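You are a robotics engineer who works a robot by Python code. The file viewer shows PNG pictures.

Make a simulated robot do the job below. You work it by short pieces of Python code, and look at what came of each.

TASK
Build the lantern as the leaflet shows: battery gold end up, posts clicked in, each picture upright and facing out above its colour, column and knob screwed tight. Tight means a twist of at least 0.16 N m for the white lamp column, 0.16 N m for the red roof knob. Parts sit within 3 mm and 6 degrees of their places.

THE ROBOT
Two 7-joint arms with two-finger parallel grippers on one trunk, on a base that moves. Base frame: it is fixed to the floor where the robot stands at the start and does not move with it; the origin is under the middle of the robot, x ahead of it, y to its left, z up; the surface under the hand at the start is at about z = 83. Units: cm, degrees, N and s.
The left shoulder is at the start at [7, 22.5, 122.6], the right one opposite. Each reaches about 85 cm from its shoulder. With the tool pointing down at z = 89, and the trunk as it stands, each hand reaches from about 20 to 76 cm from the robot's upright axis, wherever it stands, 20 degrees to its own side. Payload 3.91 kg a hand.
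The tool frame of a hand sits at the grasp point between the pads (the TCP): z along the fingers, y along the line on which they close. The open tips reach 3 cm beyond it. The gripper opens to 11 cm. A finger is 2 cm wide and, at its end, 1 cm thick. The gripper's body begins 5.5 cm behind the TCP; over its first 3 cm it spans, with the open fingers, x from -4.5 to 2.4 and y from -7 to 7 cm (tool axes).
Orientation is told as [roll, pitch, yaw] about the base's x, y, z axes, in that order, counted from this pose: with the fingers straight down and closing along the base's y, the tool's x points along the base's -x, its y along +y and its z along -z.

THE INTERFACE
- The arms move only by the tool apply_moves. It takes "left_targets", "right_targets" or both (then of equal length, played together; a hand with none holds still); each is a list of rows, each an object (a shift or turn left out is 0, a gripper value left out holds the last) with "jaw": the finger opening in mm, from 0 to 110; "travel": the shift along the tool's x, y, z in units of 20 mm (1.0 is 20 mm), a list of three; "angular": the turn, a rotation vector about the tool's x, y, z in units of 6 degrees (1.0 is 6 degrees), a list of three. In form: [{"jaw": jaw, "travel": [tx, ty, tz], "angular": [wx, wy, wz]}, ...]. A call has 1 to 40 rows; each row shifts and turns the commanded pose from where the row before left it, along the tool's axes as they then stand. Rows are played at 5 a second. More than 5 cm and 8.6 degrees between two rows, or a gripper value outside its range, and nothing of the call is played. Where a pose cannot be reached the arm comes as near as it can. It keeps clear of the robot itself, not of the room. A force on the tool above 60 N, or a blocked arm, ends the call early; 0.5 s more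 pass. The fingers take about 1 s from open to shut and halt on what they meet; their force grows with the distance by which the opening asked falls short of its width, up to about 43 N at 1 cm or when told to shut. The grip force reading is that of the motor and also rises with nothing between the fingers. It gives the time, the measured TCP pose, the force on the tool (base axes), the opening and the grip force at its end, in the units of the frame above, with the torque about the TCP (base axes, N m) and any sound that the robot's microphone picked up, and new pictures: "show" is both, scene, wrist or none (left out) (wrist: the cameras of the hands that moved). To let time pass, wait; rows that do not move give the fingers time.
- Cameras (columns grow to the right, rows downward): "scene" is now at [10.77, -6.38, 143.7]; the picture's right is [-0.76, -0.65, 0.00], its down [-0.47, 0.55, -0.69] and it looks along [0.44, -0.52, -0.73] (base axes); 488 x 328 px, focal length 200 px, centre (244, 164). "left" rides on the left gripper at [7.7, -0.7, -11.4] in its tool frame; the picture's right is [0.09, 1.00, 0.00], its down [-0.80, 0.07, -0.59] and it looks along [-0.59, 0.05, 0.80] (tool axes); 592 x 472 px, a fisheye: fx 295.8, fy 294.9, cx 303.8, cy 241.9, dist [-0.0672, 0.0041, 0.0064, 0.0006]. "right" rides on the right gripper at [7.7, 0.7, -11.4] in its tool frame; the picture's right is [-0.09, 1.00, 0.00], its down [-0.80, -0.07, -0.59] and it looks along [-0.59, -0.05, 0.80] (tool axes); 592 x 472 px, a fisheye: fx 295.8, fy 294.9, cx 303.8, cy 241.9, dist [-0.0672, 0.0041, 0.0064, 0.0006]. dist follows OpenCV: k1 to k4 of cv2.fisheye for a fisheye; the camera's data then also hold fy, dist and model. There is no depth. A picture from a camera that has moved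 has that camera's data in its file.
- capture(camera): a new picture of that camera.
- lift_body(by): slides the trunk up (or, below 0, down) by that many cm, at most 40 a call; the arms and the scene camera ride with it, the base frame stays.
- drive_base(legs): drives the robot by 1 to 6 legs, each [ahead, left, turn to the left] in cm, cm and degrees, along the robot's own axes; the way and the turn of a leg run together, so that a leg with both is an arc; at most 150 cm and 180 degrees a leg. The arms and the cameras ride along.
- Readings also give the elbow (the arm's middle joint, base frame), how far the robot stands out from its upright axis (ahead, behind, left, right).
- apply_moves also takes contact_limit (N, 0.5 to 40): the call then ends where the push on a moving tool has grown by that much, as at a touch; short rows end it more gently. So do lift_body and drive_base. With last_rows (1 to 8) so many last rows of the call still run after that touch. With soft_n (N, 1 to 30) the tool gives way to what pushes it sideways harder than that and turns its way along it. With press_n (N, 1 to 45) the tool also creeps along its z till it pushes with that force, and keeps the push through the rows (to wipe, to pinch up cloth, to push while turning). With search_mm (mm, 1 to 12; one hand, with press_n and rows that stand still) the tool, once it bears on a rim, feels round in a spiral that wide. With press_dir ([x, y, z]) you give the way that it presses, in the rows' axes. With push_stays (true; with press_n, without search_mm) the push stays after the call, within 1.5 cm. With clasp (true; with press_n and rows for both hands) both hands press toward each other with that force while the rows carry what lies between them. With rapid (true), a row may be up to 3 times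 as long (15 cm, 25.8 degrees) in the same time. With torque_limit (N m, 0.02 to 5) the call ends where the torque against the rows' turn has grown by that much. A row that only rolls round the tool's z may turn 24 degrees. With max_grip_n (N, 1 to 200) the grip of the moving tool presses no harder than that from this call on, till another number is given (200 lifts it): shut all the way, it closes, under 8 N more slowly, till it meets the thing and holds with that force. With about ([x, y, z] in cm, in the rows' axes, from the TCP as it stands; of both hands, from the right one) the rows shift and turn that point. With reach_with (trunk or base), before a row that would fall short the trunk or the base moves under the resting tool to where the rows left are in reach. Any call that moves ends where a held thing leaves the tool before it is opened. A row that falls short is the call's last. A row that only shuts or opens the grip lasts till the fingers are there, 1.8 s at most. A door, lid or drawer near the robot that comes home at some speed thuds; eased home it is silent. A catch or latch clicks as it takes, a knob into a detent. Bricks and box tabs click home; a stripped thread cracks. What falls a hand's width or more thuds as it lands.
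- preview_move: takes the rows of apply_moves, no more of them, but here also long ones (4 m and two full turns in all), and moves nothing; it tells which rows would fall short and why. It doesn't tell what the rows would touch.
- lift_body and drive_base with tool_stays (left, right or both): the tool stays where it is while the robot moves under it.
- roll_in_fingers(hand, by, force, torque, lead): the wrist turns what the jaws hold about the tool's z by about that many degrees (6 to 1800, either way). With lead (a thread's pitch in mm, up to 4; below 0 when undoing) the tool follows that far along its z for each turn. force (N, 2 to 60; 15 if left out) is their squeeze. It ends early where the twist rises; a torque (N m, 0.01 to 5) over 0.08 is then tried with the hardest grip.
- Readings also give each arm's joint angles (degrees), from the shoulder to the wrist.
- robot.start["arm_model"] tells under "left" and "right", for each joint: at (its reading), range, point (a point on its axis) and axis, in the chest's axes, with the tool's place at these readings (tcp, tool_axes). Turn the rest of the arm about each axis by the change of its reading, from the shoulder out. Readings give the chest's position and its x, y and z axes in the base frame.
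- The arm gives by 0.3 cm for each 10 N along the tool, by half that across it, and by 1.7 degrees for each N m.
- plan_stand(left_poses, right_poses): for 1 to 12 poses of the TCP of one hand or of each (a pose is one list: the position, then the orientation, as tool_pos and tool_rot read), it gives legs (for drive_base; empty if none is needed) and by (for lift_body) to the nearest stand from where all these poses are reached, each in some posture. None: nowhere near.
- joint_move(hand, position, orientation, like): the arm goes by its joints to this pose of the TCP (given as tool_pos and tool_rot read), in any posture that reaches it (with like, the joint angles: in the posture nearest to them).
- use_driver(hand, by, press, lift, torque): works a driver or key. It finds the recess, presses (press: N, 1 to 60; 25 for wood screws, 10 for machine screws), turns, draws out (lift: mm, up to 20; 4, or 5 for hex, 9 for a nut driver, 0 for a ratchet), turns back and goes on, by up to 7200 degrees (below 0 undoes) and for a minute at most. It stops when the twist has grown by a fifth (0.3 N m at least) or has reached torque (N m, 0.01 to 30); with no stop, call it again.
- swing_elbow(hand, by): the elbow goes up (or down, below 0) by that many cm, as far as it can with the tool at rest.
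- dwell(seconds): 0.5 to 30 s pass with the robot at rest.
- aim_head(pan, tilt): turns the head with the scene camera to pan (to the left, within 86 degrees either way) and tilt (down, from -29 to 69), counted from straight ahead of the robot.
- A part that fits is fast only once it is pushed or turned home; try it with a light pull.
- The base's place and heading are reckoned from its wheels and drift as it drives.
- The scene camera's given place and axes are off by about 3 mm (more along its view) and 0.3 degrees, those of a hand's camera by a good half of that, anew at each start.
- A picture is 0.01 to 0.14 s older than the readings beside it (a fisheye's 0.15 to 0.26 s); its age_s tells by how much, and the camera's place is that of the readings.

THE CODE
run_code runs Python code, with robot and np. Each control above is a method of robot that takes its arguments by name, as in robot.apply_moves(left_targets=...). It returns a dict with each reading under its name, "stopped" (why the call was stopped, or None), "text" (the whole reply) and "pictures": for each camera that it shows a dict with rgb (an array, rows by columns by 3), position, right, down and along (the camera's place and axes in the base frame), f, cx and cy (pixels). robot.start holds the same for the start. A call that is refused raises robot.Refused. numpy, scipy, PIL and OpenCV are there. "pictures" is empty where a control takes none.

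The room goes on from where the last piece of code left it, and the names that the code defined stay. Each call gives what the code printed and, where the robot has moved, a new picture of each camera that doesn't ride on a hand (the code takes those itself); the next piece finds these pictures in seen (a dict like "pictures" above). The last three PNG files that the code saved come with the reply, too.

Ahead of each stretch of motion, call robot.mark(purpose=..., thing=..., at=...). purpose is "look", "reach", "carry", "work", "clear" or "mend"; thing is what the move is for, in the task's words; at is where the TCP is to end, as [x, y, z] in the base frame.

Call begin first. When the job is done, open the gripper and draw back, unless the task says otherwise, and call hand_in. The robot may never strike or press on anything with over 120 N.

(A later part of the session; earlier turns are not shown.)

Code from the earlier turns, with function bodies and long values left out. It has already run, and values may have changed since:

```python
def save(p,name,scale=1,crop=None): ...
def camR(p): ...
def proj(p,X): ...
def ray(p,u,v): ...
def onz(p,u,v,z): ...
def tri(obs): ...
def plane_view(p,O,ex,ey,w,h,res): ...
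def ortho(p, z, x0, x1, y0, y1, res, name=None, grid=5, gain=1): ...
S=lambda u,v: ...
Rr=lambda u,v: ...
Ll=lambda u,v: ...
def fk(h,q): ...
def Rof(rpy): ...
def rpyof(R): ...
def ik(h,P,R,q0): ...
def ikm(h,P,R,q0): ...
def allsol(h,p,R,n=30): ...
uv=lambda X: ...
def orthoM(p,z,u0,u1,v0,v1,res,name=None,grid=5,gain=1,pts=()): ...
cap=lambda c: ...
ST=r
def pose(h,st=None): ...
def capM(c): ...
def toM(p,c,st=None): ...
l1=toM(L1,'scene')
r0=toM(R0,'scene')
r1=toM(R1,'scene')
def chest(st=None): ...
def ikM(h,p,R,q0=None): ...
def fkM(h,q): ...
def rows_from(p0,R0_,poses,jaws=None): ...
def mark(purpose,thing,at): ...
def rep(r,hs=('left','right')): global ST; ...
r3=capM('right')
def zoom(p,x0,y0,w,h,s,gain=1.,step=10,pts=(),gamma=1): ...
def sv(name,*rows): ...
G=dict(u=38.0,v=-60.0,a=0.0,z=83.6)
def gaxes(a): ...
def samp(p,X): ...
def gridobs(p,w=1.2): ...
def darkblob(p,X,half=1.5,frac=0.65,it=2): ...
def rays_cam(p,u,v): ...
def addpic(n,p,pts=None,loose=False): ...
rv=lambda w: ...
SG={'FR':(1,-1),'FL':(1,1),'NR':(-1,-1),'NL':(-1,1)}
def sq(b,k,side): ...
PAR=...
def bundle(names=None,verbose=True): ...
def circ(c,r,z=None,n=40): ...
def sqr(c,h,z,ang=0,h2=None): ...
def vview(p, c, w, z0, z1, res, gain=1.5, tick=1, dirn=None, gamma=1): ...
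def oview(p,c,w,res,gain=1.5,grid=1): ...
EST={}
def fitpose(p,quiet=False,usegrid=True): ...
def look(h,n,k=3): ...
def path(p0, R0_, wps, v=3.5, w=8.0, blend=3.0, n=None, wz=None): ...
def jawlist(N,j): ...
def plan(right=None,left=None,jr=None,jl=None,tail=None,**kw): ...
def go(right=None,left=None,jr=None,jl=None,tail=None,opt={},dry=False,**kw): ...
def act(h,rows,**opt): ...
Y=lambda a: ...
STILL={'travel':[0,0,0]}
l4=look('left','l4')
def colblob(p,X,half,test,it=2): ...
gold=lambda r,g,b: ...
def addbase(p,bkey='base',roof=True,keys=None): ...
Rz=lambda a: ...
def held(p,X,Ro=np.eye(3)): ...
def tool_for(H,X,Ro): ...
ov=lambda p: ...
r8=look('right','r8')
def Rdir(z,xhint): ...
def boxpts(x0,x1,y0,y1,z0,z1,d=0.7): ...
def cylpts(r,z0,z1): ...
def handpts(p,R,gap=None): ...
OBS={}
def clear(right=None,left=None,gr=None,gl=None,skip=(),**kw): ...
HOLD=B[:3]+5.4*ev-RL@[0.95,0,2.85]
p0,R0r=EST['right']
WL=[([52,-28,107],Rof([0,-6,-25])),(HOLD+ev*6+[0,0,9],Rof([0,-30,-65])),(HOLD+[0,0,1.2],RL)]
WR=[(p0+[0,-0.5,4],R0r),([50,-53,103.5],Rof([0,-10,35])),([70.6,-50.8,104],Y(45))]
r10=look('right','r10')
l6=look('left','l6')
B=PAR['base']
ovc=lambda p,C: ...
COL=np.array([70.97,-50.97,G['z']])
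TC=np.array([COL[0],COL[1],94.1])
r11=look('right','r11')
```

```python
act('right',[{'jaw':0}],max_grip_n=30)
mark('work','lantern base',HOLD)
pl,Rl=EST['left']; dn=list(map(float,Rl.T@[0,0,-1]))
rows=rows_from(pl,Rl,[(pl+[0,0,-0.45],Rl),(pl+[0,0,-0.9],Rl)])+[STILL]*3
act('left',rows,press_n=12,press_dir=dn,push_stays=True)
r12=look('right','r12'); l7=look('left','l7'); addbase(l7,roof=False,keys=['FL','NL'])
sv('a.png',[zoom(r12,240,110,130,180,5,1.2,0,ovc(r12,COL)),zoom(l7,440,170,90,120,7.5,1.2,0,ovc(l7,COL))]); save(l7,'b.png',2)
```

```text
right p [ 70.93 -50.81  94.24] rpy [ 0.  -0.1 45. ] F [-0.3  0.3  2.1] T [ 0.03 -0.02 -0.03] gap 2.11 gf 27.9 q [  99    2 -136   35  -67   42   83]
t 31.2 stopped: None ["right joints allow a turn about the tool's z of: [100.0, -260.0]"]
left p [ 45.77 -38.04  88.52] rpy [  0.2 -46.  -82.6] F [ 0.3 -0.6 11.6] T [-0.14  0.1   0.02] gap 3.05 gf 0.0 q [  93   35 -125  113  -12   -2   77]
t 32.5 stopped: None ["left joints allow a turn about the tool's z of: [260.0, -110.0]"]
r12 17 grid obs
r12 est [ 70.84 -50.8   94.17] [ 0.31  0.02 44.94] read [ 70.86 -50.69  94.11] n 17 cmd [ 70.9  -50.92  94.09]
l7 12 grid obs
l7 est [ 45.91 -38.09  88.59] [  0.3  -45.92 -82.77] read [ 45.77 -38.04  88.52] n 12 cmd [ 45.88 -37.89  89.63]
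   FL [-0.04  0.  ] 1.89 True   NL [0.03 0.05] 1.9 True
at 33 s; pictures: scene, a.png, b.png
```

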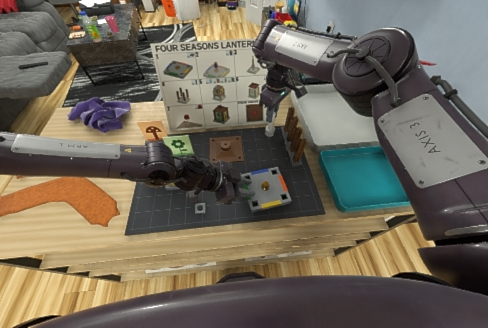

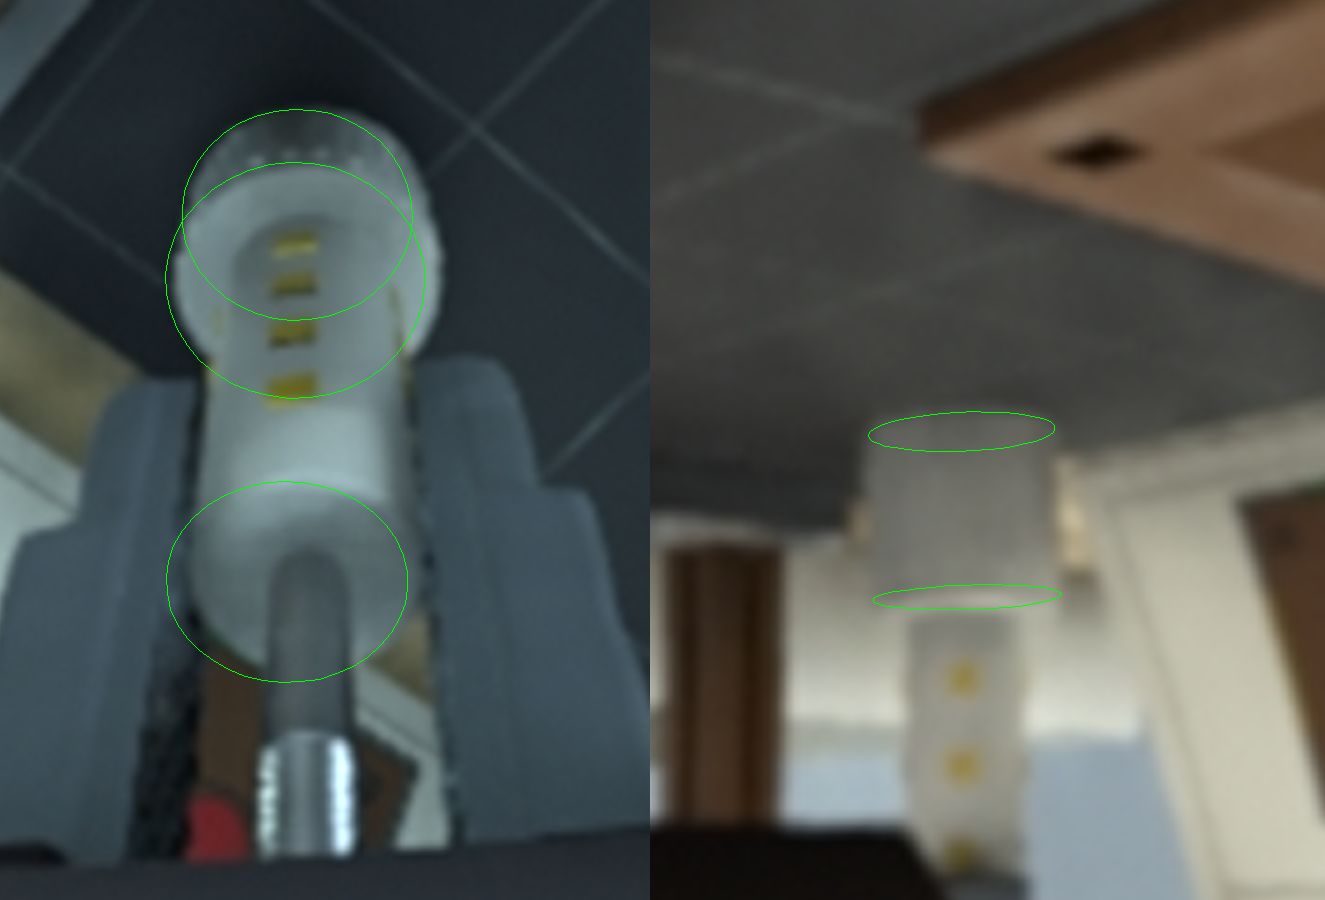

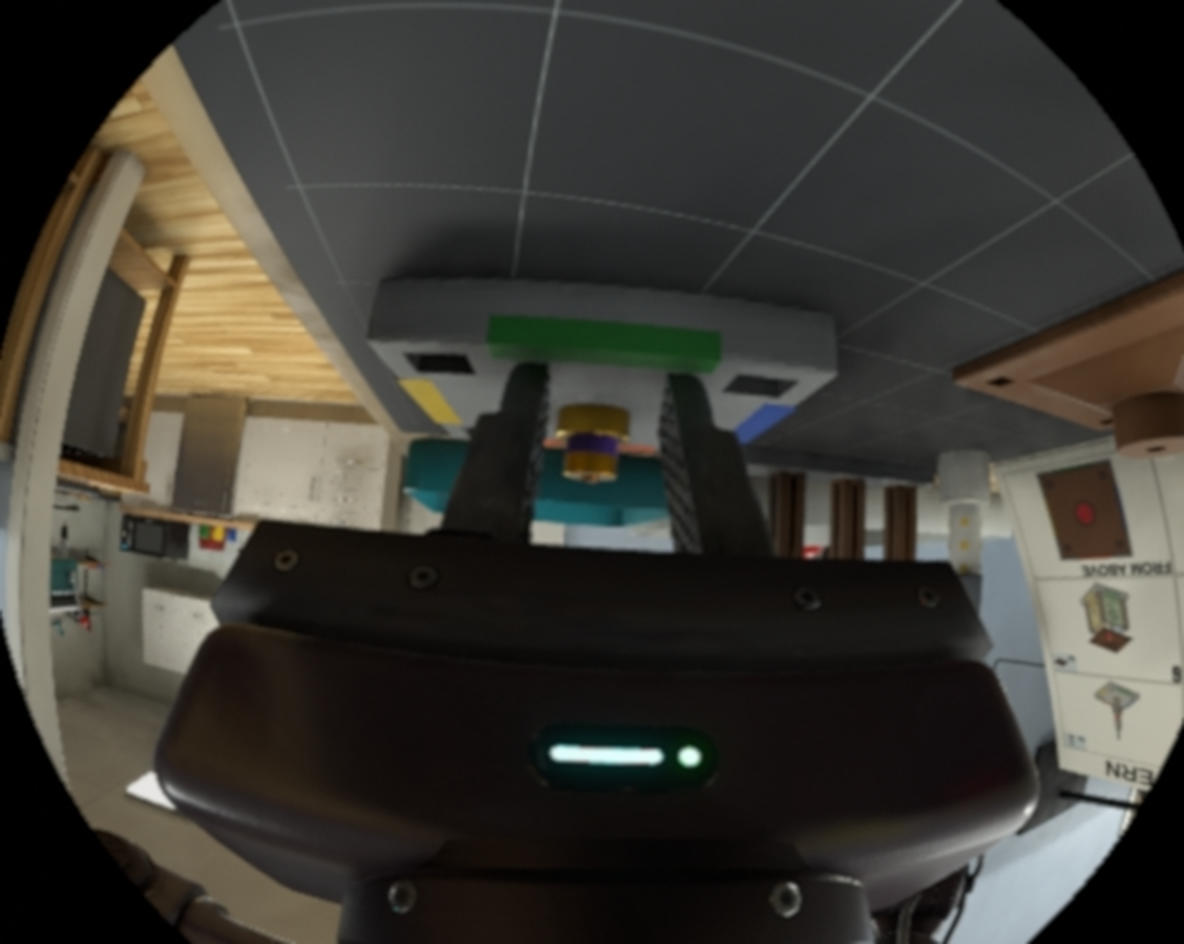

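```python
LC=10.2
W=[([70.5,-50.6,101],Y(50)),([B[0],B[1],101.5],Y(110)),([B[0],B[1],88.8+LC],Y(115))]
clear(W,skip=('col',))
mark('carry','white lamp column',W[-1][0])
go(W,v=3,w=7,blend=[3,1.5])
r13=look('right','r13'); l8=look('left','l8'); rep(ST,('left',))
def ovt(p,q,spec,off=(0,0)): return [proj(p,q['ep']+circ((off[0],off[1],z),r_)@q['eR'].T) for r_,z in spec]
cs=((1.78,LC),(1.78,LC-3.0))
print(r13['ep']+r13['eR']@[0,0,LC])
sv('a.png',[zoom(r13,240,90,130,130,5,1.2,0,ovt(r13,r13,cs)),zoom(l8,250,190,93,93,7,1.5,0,ovt(l8,r13,cs)+[proj(l8,circ(B,1.25,B[2]+1))])[:650]])
```

```text
clearances of 12 {'hands': (5.9, 11), 'r:post3': (3.3, 0)}
right qmin [  98.   -0. -138.   31.  -72.   19.   57.    0.] qmax [ 125.   28. -121.  115.  -65.   46.   79.    0.]
14 rows; every row is in reach
right p [ 46.67 -44.75  98.69] rpy [ -0.2   0.4 115.1] F [ 0.4  0.3 -0.8] T [-0.02  0.03 -0.05] gap 2.1 gf 27.7 q [ 124   26 -124  116  -62   20   59]
t 36.4 stopped: None ["right joints allow a turn about the tool's z of: [120.0, -240.0]"]
r13 26 grid obs
r13 est [ 46.63 -44.83  98.88] [ -0.06   0.4  115.18] read [ 46.67 -44.75  98.69] n 26 cmd [ 46.58 -44.67  99.  ]
l8 12 grid obs
l8 est [ 45.89 -38.12  88.6 ] [  0.32 -45.76 -82.81] read [ 45.94 -38.03  88.61] n 12 cmd [ 45.91 -38.09  88.59]
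left p [ 45.94 -38.03  88.61] rpy [  0.1 -45.6 -82.8] F [-0.1  0.4 12.1] T [-0.17  0.16 -0.02] gap 3.02 gf 0.0 q [  93   35 -125  113  -12   -2   77]
t 36.4 stopped: None ["right joints allow a turn about the tool's z of: [120.0, -240.0]"]
[ 46.67175151 -44.88774347  88.67559575]
at 36 s; pictures: scene, a.png
```

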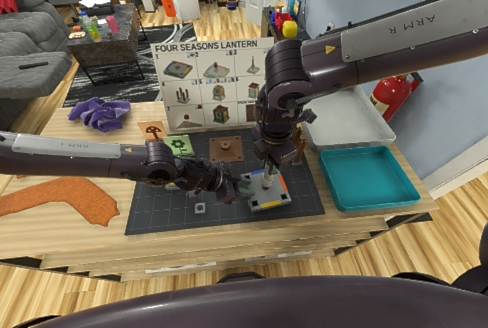

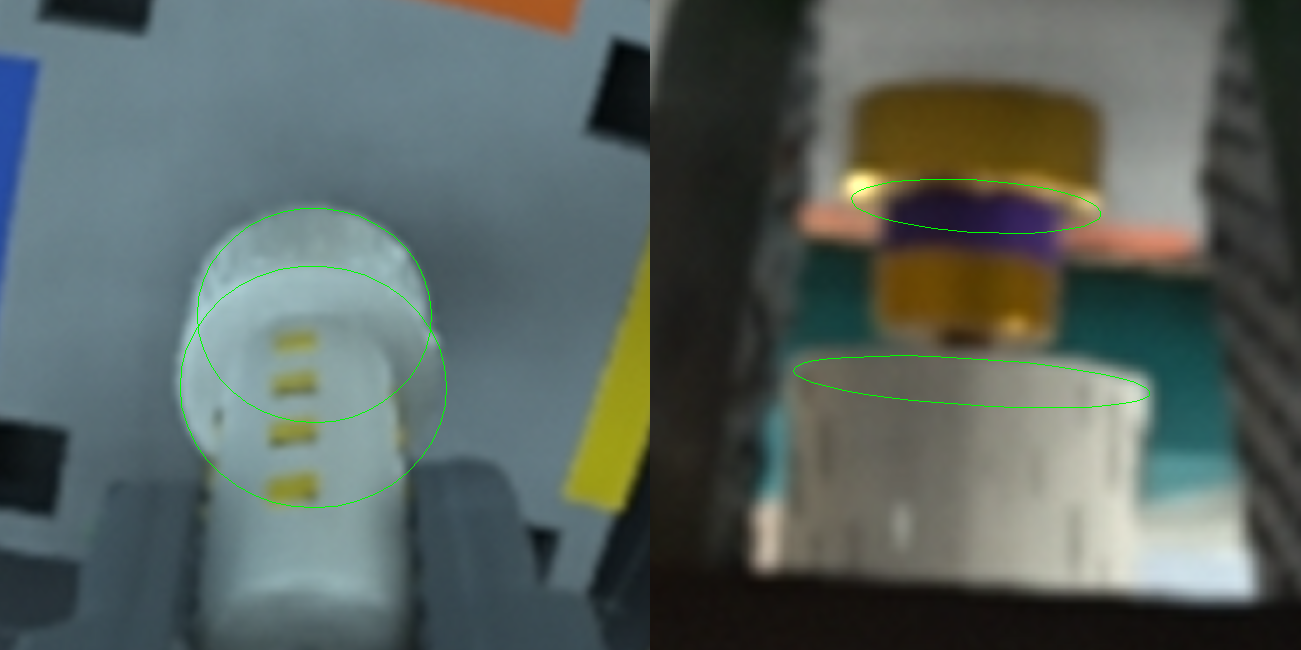

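```python
W=[([B[0]-0.03,B[1]-0.02,88.1+LC],Y(115)),([B[0]-0.03,B[1]-0.02,86.0+LC],Y(115))]
mark('carry','white lamp column',W[-1][0])
go(W,v=0.4,blend=0.1,opt=dict(contact_limit=4))
r14=look('right','r14'); l9=look('left','l9')
print(r14['ep']+r14['eR']@[0,0,LC])
sv('a.png',[zoom(r14,240,90,130,130,5,1.2,0,ovt(r14,r14,cs)),vview(l9,B,3.25,84,90.5,100)])
```

```text
9 rows; every row is in reach
right p [ 46.5  -44.61  97.21] rpy [ -0.4  -0.1 115.2] F [ 0.  -0.3 -1.6] T [0.04 0.01 0.04] gap 2.1 gf 28.0 q [ 122   26 -125  115  -60   17   59]
t 38.4 stopped: stopped in row 7 (right hand): the force on the tool changed by as much as was asked; the commanded pose now lies on the row's line, as far along as the tool got ["right joints allow a turn about the tool's z of: [120.0, -240.0]", "stopped in row 7 (right hand): the force on the tool changed by as much as was asked; the commanded pose now lies on the row's line, as far along as the tool got"]
r14 25 grid obs
r14 est [ 46.6  -44.67  97.2 ] [ -0.37  -0.01 115.17] read [ 46.5  -44.61  97.21] n 25 cmd [ 46.5  -44.61  97.21]
l9 13 grid obs
l9 est [ 45.86 -38.12  88.6 ] [  0.3  -45.74 -82.8 ] read [ 45.92 -38.04  88.61] n 13 cmd [ 45.89 -38.12  88.6 ]
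[ 46.66397078 -44.64146298  86.99851371]
at 38 s; pictures: scene, a.png
```

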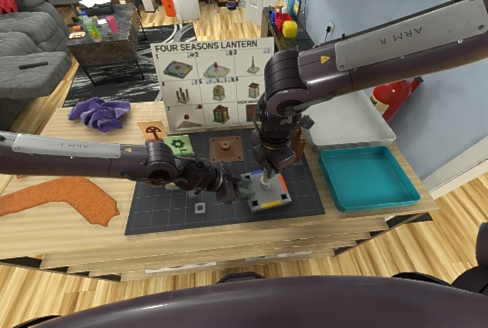

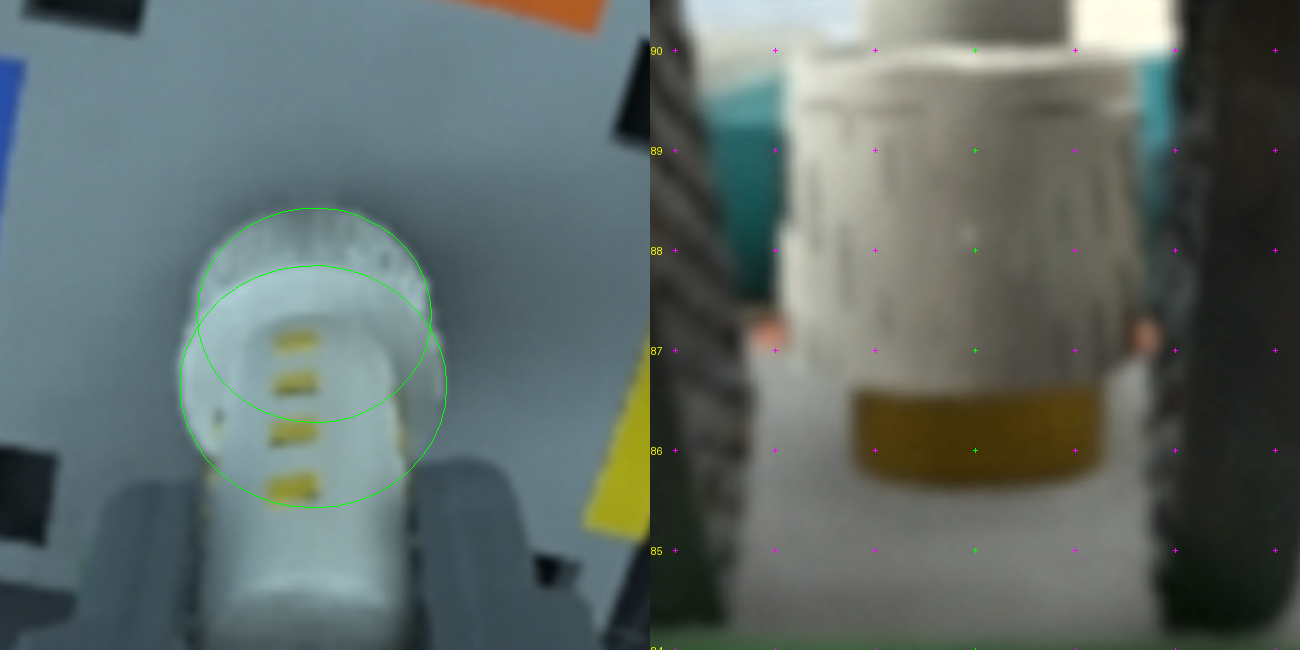

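```python
pr,Rr_=EST['right']
mark('work','white lamp column',pr+[-0.1,0,-0.2])
rows=rows_from(pr,Rr_,[(pr+[-0.09,-0.01,0],Y(115.1))])+[STILL]*6
act('right',rows,press_n=4)
r15=look('right','r15'); l10=look('left','l10')
print(r15['ep']+r15['eR']@[0,0,LC])
sv('a.png',[zoom(r15,240,90,130,130,5,1.2,0,ovt(r15,r15,cs)),vview(l10,B,3.25,84,90.5,100)])
```

```text
right p [ 46.45 -44.44  96.65] rpy [  0.1  -0.4 114.7] F [-1.2  1.3  4.2] T [ 0.01  0.01 -0.01] gap 2.1 gf 27.8 q [ 121   26 -125  115  -60   17   59]
t 40.2 stopped: None ["right joints allow a turn about the tool's z of: [120.0, -240.0]"]
r15 22 grid obs
r15 est [ 46.52 -44.67  96.61] [  0.16  -0.27 114.68] read [ 46.45 -44.44  96.65] n 22 cmd [ 46.6  -44.67  97.2 ]
l10 11 grid obs
l10 est [ 45.83 -38.11  88.6 ] [  0.29 -45.79 -82.82] read [ 45.94 -38.03  88.61] n 11 cmd [ 45.86 -38.12  88.6 ]
[ 46.47714733 -44.63519454  86.40651482]
at 40 s; pictures: scene, a.png
```

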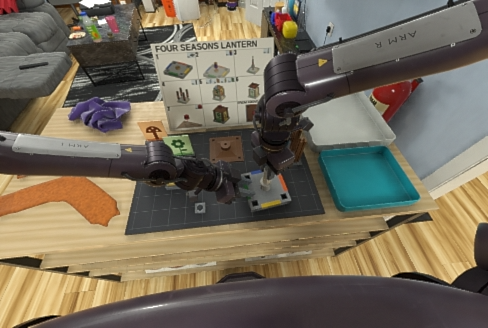

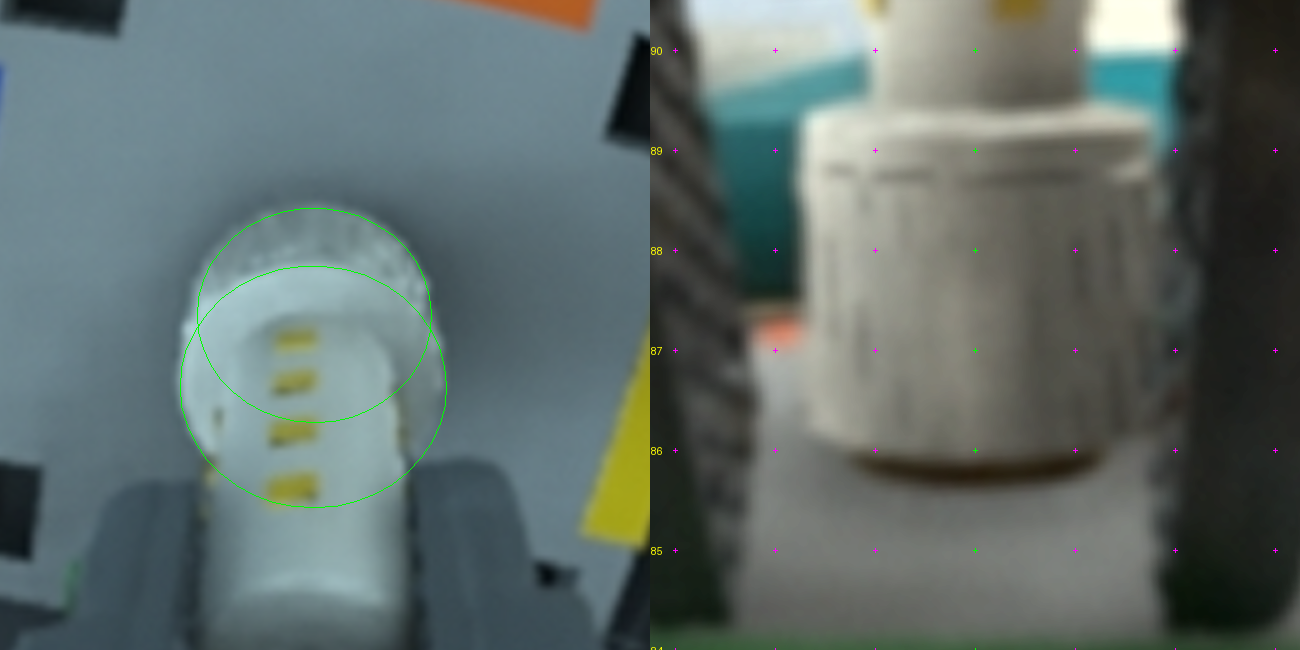

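```python
mark('work','white lamp column',[B[0],B[1],96.2])
r=robot.roll_in_fingers(hand='right',by=720,force=20,torque=0.24,lead=3); rep(r)
r16=look('right','r16'); l11=look('left','l11'); addbase(l11,roof=False,keys=['FL','NL'])
sv('a.png',[zoom(r16,240,90,130,130,5,1.2,0),vview(l11,B,3.25,84,90.5,100)])
```

```text
left p [ 45.97 -37.98  88.61] rpy [  0.1 -45.6 -82.8] F [ 0.4 -0.1 11.7] T [-0.19  0.12 -0.02] gap 3.02 gf 0.0 q [  93   35 -125  113  -12   -2   77]
right p [ 46.37 -44.63  96.1 ] rpy [  0.   -0.5 172.2] F [-0.2 -0.1  0.4] T [0.06 0.01 0.02] gap 3.33 gf 0.0 q [ 98  33 -99 111 -83   5  -5]
t 77.8 stopped: the twist at the wrist rose to the torque asked for ['fingers rolled: 689.0', 'strokes: 7', 'stopped: the twist at the wrist rose to the torque asked for']
r16 21 grid obs
r16 est [ 46.57 -44.69  96.2 ] [  0.06  -0.21 172.22] read [ 46.37 -44.63  96.1 ] n 21 cmd [ 46.52 -44.67  96.61]
l11 12 grid obs
l11 est [ 45.91 -38.07  88.6 ] [  0.32 -45.74 -82.82] read [ 45.97 -37.98  88.61] n 12 cmd [ 45.83 -38.11  88.6 ]
   FL [-0.03 -0.08] 1.91 True   NL [0.02 0.01] 1.9 True
at 78 s; pictures: scene, a.png
```

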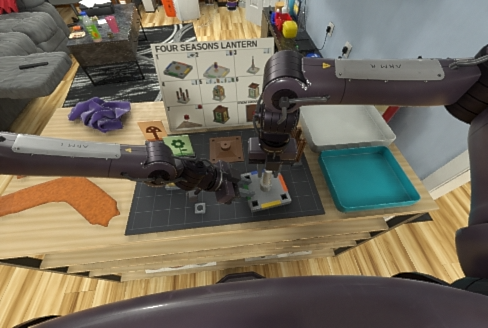

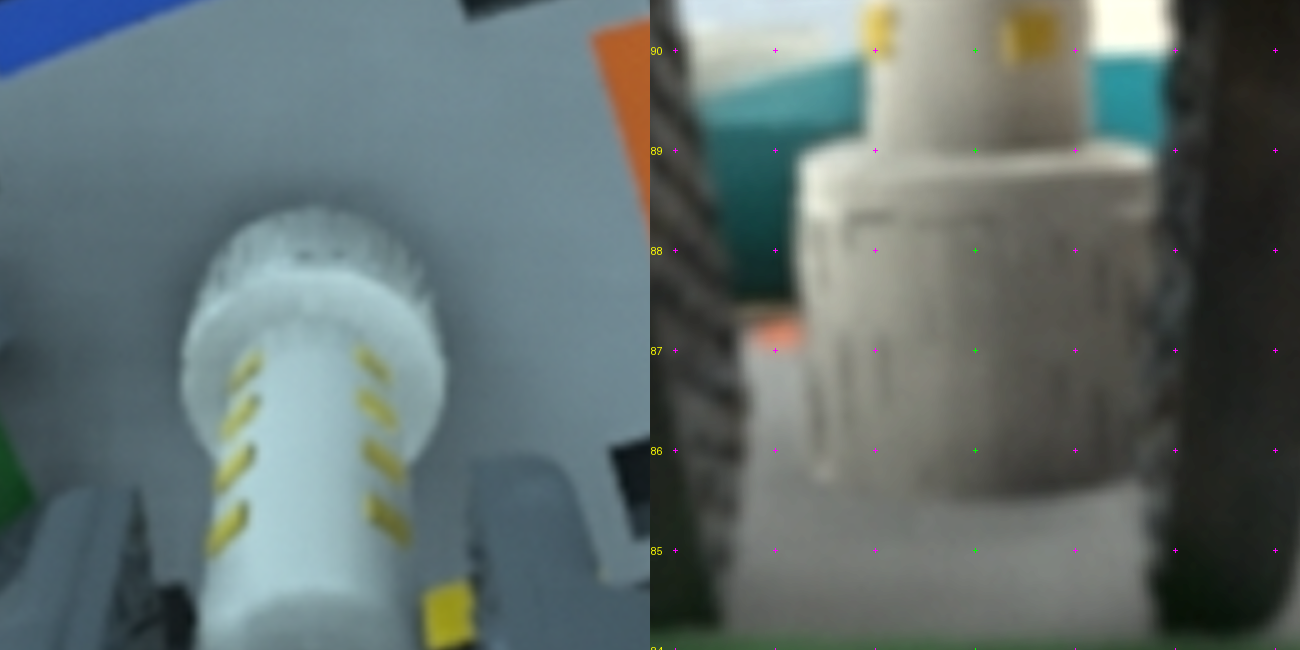

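```python
OBS['col']=np.vstack([cylpts(1.8,86,89),cylpts(1.1,89,96.1),cylpts(.35,96,100.7)])+[B[0],B[1],0]
PU=[56.1,60.85,65.65,70.45]; PV=[-57.22,-57.27,-57.31,-57.36]
pr,Rr_=EST['right']
W=[(pr+[0.3,0,4],Y(173)),(pr+[5.5,-0.7,6.5],Y(175)),([PU[0],PV[0],102],Y(179.5)),([PU[0],PV[0],100],Y(179.5))]
clear(W)
mark('reach','post',W[-1][0])
go(W,v=3,blend=[2,2,1.5])
r17=look('right','r17'); save(r17,'a.png',2)
def postlines(C,z0,z1,ang,h=0.9):
    a,b=sqr(C,h,z0,ang),sqr(C,h,z1,ang); return [a,b]+[np.linspace(a[i],b[i],10) for i in range(4)]
def ovp(p,i,z0=85.15,z1=95.6): return [proj(p,l) for l in postlines((PU[i],PV[i]),z0,z1,-0.5)]
def zat(p,Xs,size=600,gain=1.6,pts=(),m=14,step=0):
    q=proj(p,np.array(Xs,float)); lo=q.min(0)-m; hi=q.max(0)+m; w=float((hi-lo).max()); c=(lo+hi)/2
    return zoom(p,c[0]-w/2,c[1]-w/2,w,w,(size+.5)/w,gain,step,pts)[:size,:size]
sv('b.png',[zat(p,[(PU[0],PV[0],84),(PU[0],PV[0],97)],600,1.8,ovp(p,0)) for p in (r17,r3)],[zat(p,[(PU[0],PV[0],84),(PU[0],PV[0],97)],600,2,ovp(p,0)) for p in (l4,l11)])
```

```text
clearances of 9 {'hands': (4.6, 0), 'r:col': (0.6, 0), 'r:post0': (0.8, 8), 'r:post1': (2.9, 8)}
right qmin [ 118.   26. -128.   94.  -71.   16.  -38.    0.] qmax [ 124.   37. -121.  113.  -65.   26.   -1.    0.]
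10 rows; every row is in reach
right p [ 55.86 -57.06 100.12] rpy [ -0.2  -0.3 179.2] F [ 0.  -0.7  0.3] T [ 0.03  0.   -0.02] gap 3.33 gf 0.1 q [ 122   37 -129   96  -69   23  -36]
t 80.7 stopped: None ["right joints allow a turn about the tool's z of: [210.0, -140.0]"]
r17 29 grid obs
r17 est [ 56.11 -57.25 100.09] [ -0.07  -0.14 179.23] read [ 55.86 -57.06 100.12] n 29 cmd [ 56.1  -57.22 100.  ]
at 81 s; pictures: scene, a.png, b.png
```

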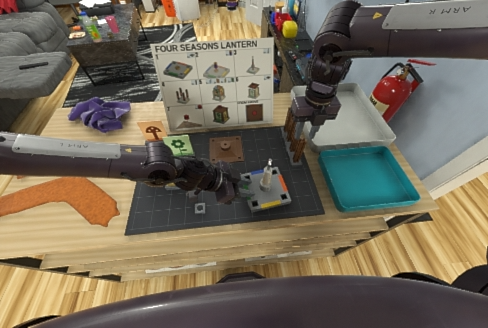

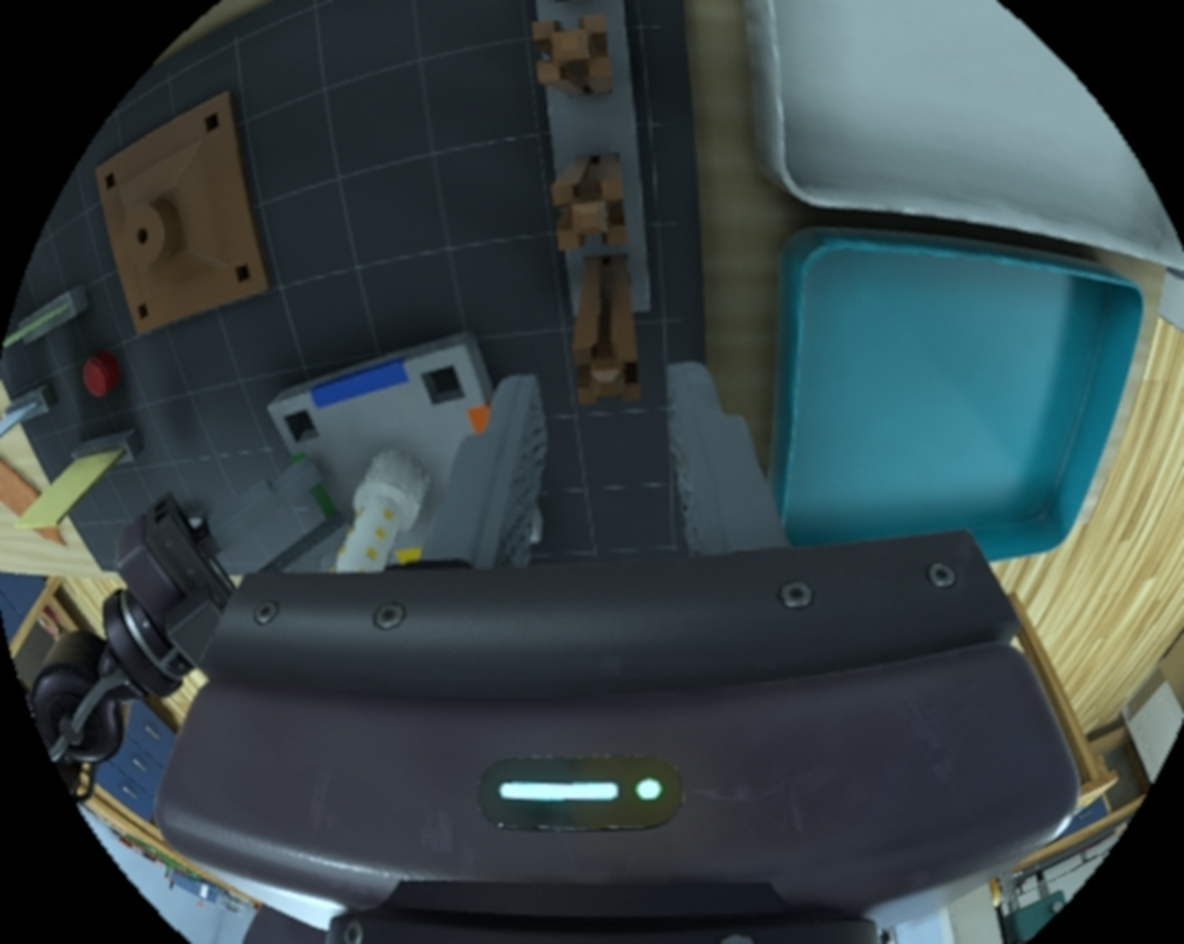

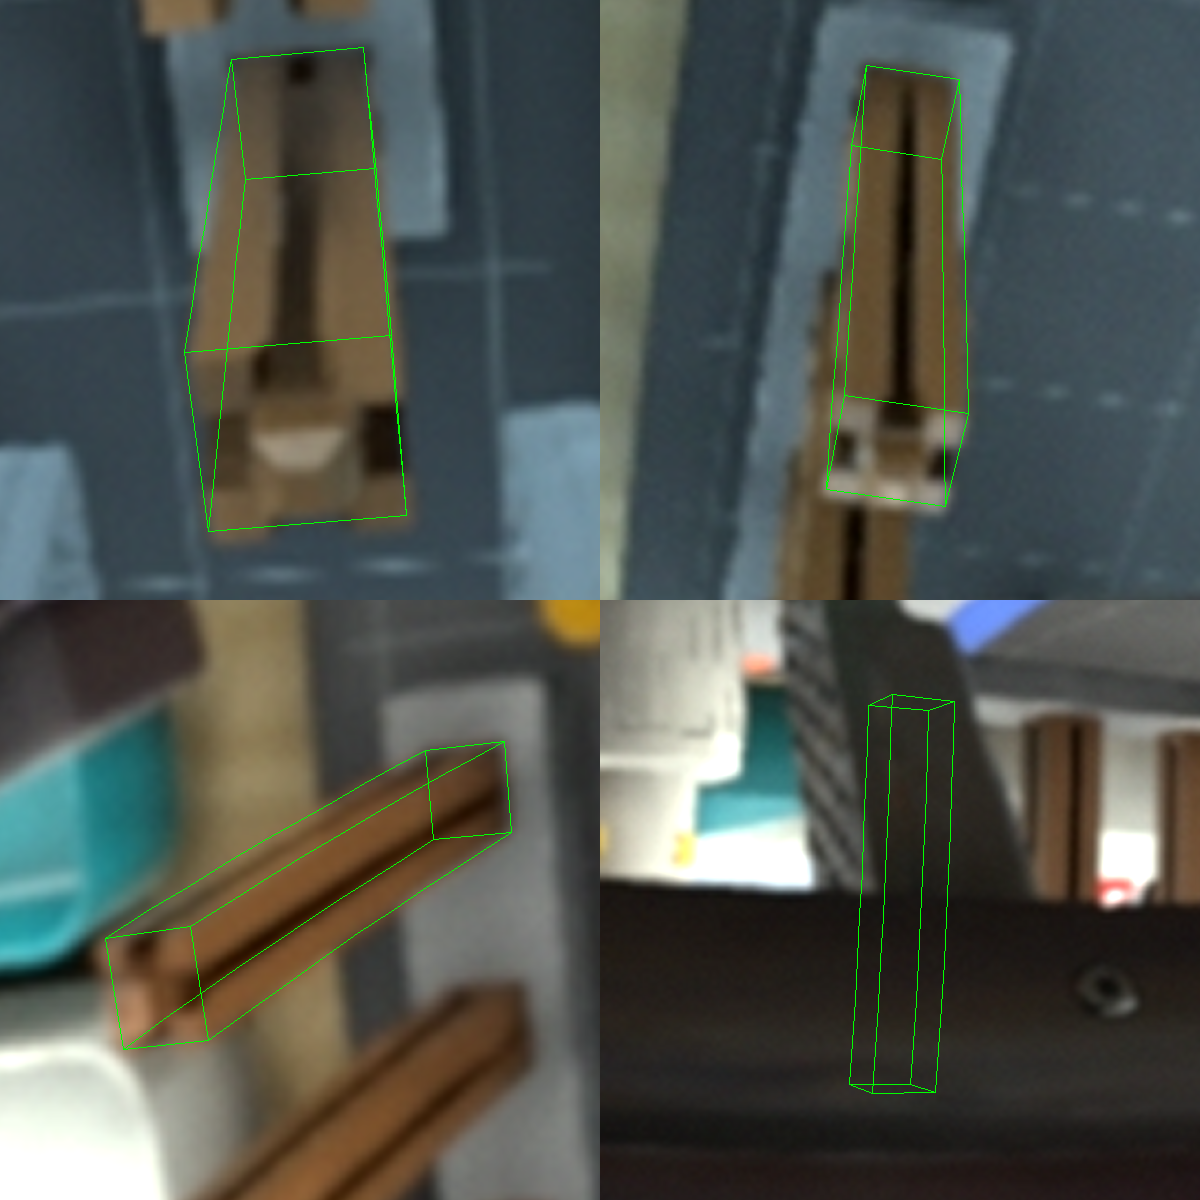

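```python
sv('c.png',[np.array(ortho(p,95.75,54,72.5,-60,-54,60,None,1,2)) for p in (r17,r10)])
PV=[-57.27,-57.3,-57.34,-57.38]
TP=np.array([PU[0],PV[0],95.8]); mark('reach','post',TP)
go([(TP,Y(179.5))],v=2,tail={'right':[{'jaw':0}]},opt=dict(max_grip_n=200))
r18=look('right','r18')
sv('a.png',[zat(r18,[(PU[0],PV[0],84),(PU[0],PV[0],98)],800,1.8,ovp(r18,0,z1=95.75),20)])
```

```text
5 rows; every row is in reach
right p [ 55.87 -57.2   95.66] rpy [ -0.1  -0.  179.8] F [ 0.4 -0.4 -0.2] T [-0.05  0.02  0.01] gap 1.75 gf 43.0 q [ 116   37 -129   95  -65   18  -36]
t 82.8 stopped: None ["right joints allow a turn about the tool's z of: [210.0, -140.0]"]
r18 19 grid obs
r18 est [ 56.1  -57.28  95.72] [ -0.2    0.22 179.75] read [ 55.87 -57.2   95.66] n 19 cmd [ 56.1  -57.27  95.8 ]
at 83 s; pictures: scene, c.png, a.png
```

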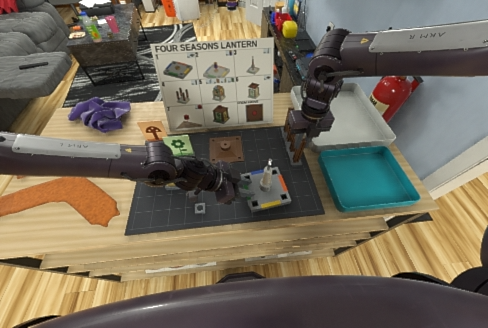

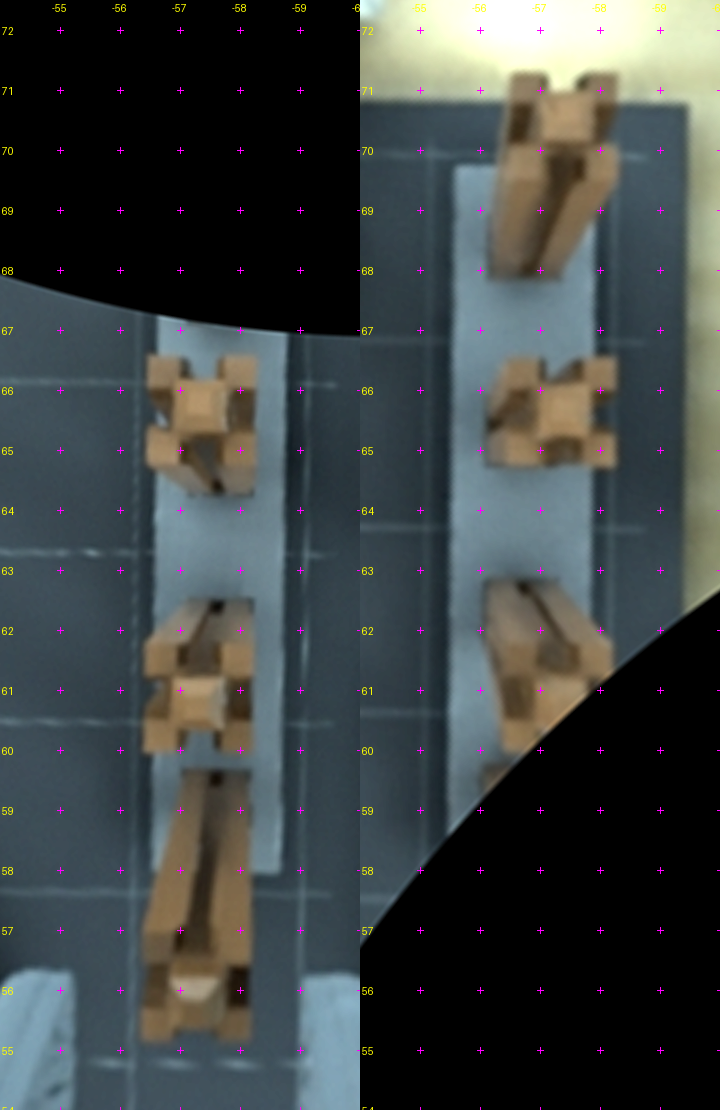

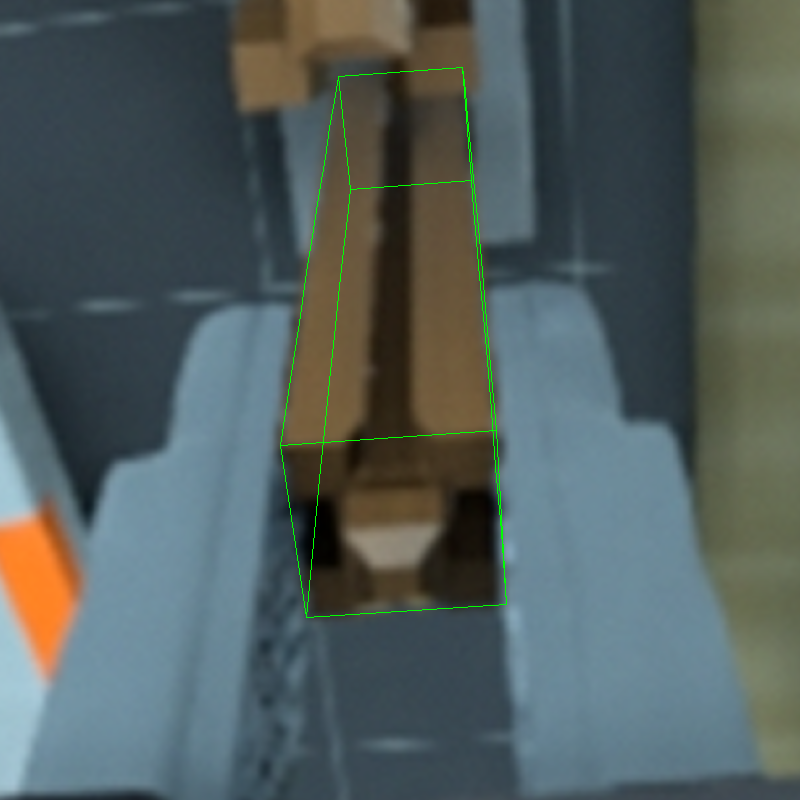

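```python
PU=[56.1,60.9,65.66,70.43]
LP_=11.8
HP=held(r18,[PU[0],PV[0],95.72-LP_],Rz(-0.3))
SK={k:sq(B,k,9.2) for k in SG}; print(SK)
for a in (0,-90):
    Ro=Rz(B[3]+a); s=SK['NL']; pr,Rr_=EST['right']
    W=[(pr+[0,0,4.5],Rr_),tool_for(HP,[42,-51,88.5],Rz(B[3]+a*.7)),tool_for(HP,s+[0,0,2.5],Ro),tool_for(HP,s+[0,0,-1.8],Ro)]
    clear(W,skip=('post0',)); go(W,dry=True)
```

```text
{'FR': array([ 51.71891006, -48.64873124,  85.92648455]), 'FL': array([ 50.5596139 , -39.52206524,  85.92648455]), 'NR': array([ 42.59224405, -49.8080274 ,  85.92648455]), 'NL': array([ 41.43294789, -40.68136139,  85.92648455])}
clearances of 12 {'hands': (0.9, 10), 'r:post1': (2.7, 0), 'r:col': (2.0, 11)}
right qmin [ 114.   23. -127.   93.  -70.   12.  -38.    0.] qmax [ 126.   43. -117.  127.  -63.   21.   -3.    0.]
12 rows; every row is in reach
clearances of 15 {'hands': (1.8, 13), 'r:post1': (2.7, 0), 'r:col': (2.1, 14)}
right qmin [ 115.   23. -127.   93.  -70.   12.  -38.    0.] qmax [ 126.   43. -118.  127.  -63.   21.   87.    0.]
15 rows; every row is in reach
at 83 s; pictures: scene
```

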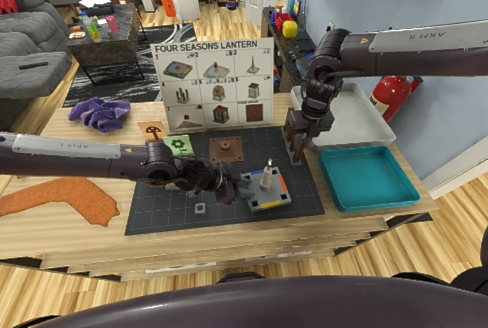

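```python
def boxl(x0,x1,y0,y1,z0,z1):
    c=[[x,y,z] for x in (x0,x1) for y in (y0,y1) for z in (z0,z1)]
    return [np.linspace(a,b,8) for i,a in enumerate(c) for b in c[i+1:] if sum(np.array(a)!=np.array(b))==1]
HL=boxl(-4.5,2.4,-7,7,-8.5,-5.5)+boxl(-4.5,4,-6,6,-13.5,-8.5)+boxl(6,11,-3,3,-15.5,-9.8)+[circ((0,0,z),4.8) for z in (-16,-22,-28)]
pl,Rl=EST['left']; pr,Rr_=EST['right']; s5=capM('scene')
sv('a.png',[zoom(r18,10,200,170,170,4,2,0),zoom(r18,10,200,170,170,4,2,0,[proj(r18,pl+l@Rl.T) for l in HL])])
sv('b.png',[zoom(s5,130,50,230,170,5,1.5,0,[proj(s5,pl+l@Rl.T) for l in HL]+[proj(s5,pr+l@Rr_.T) for l in HL])])
sv('c.png',[zoom(s5,130,50,230,170,5,1.5,0)])
```

```text
at 83 s; pictures: a.png, b.png, c.png
```

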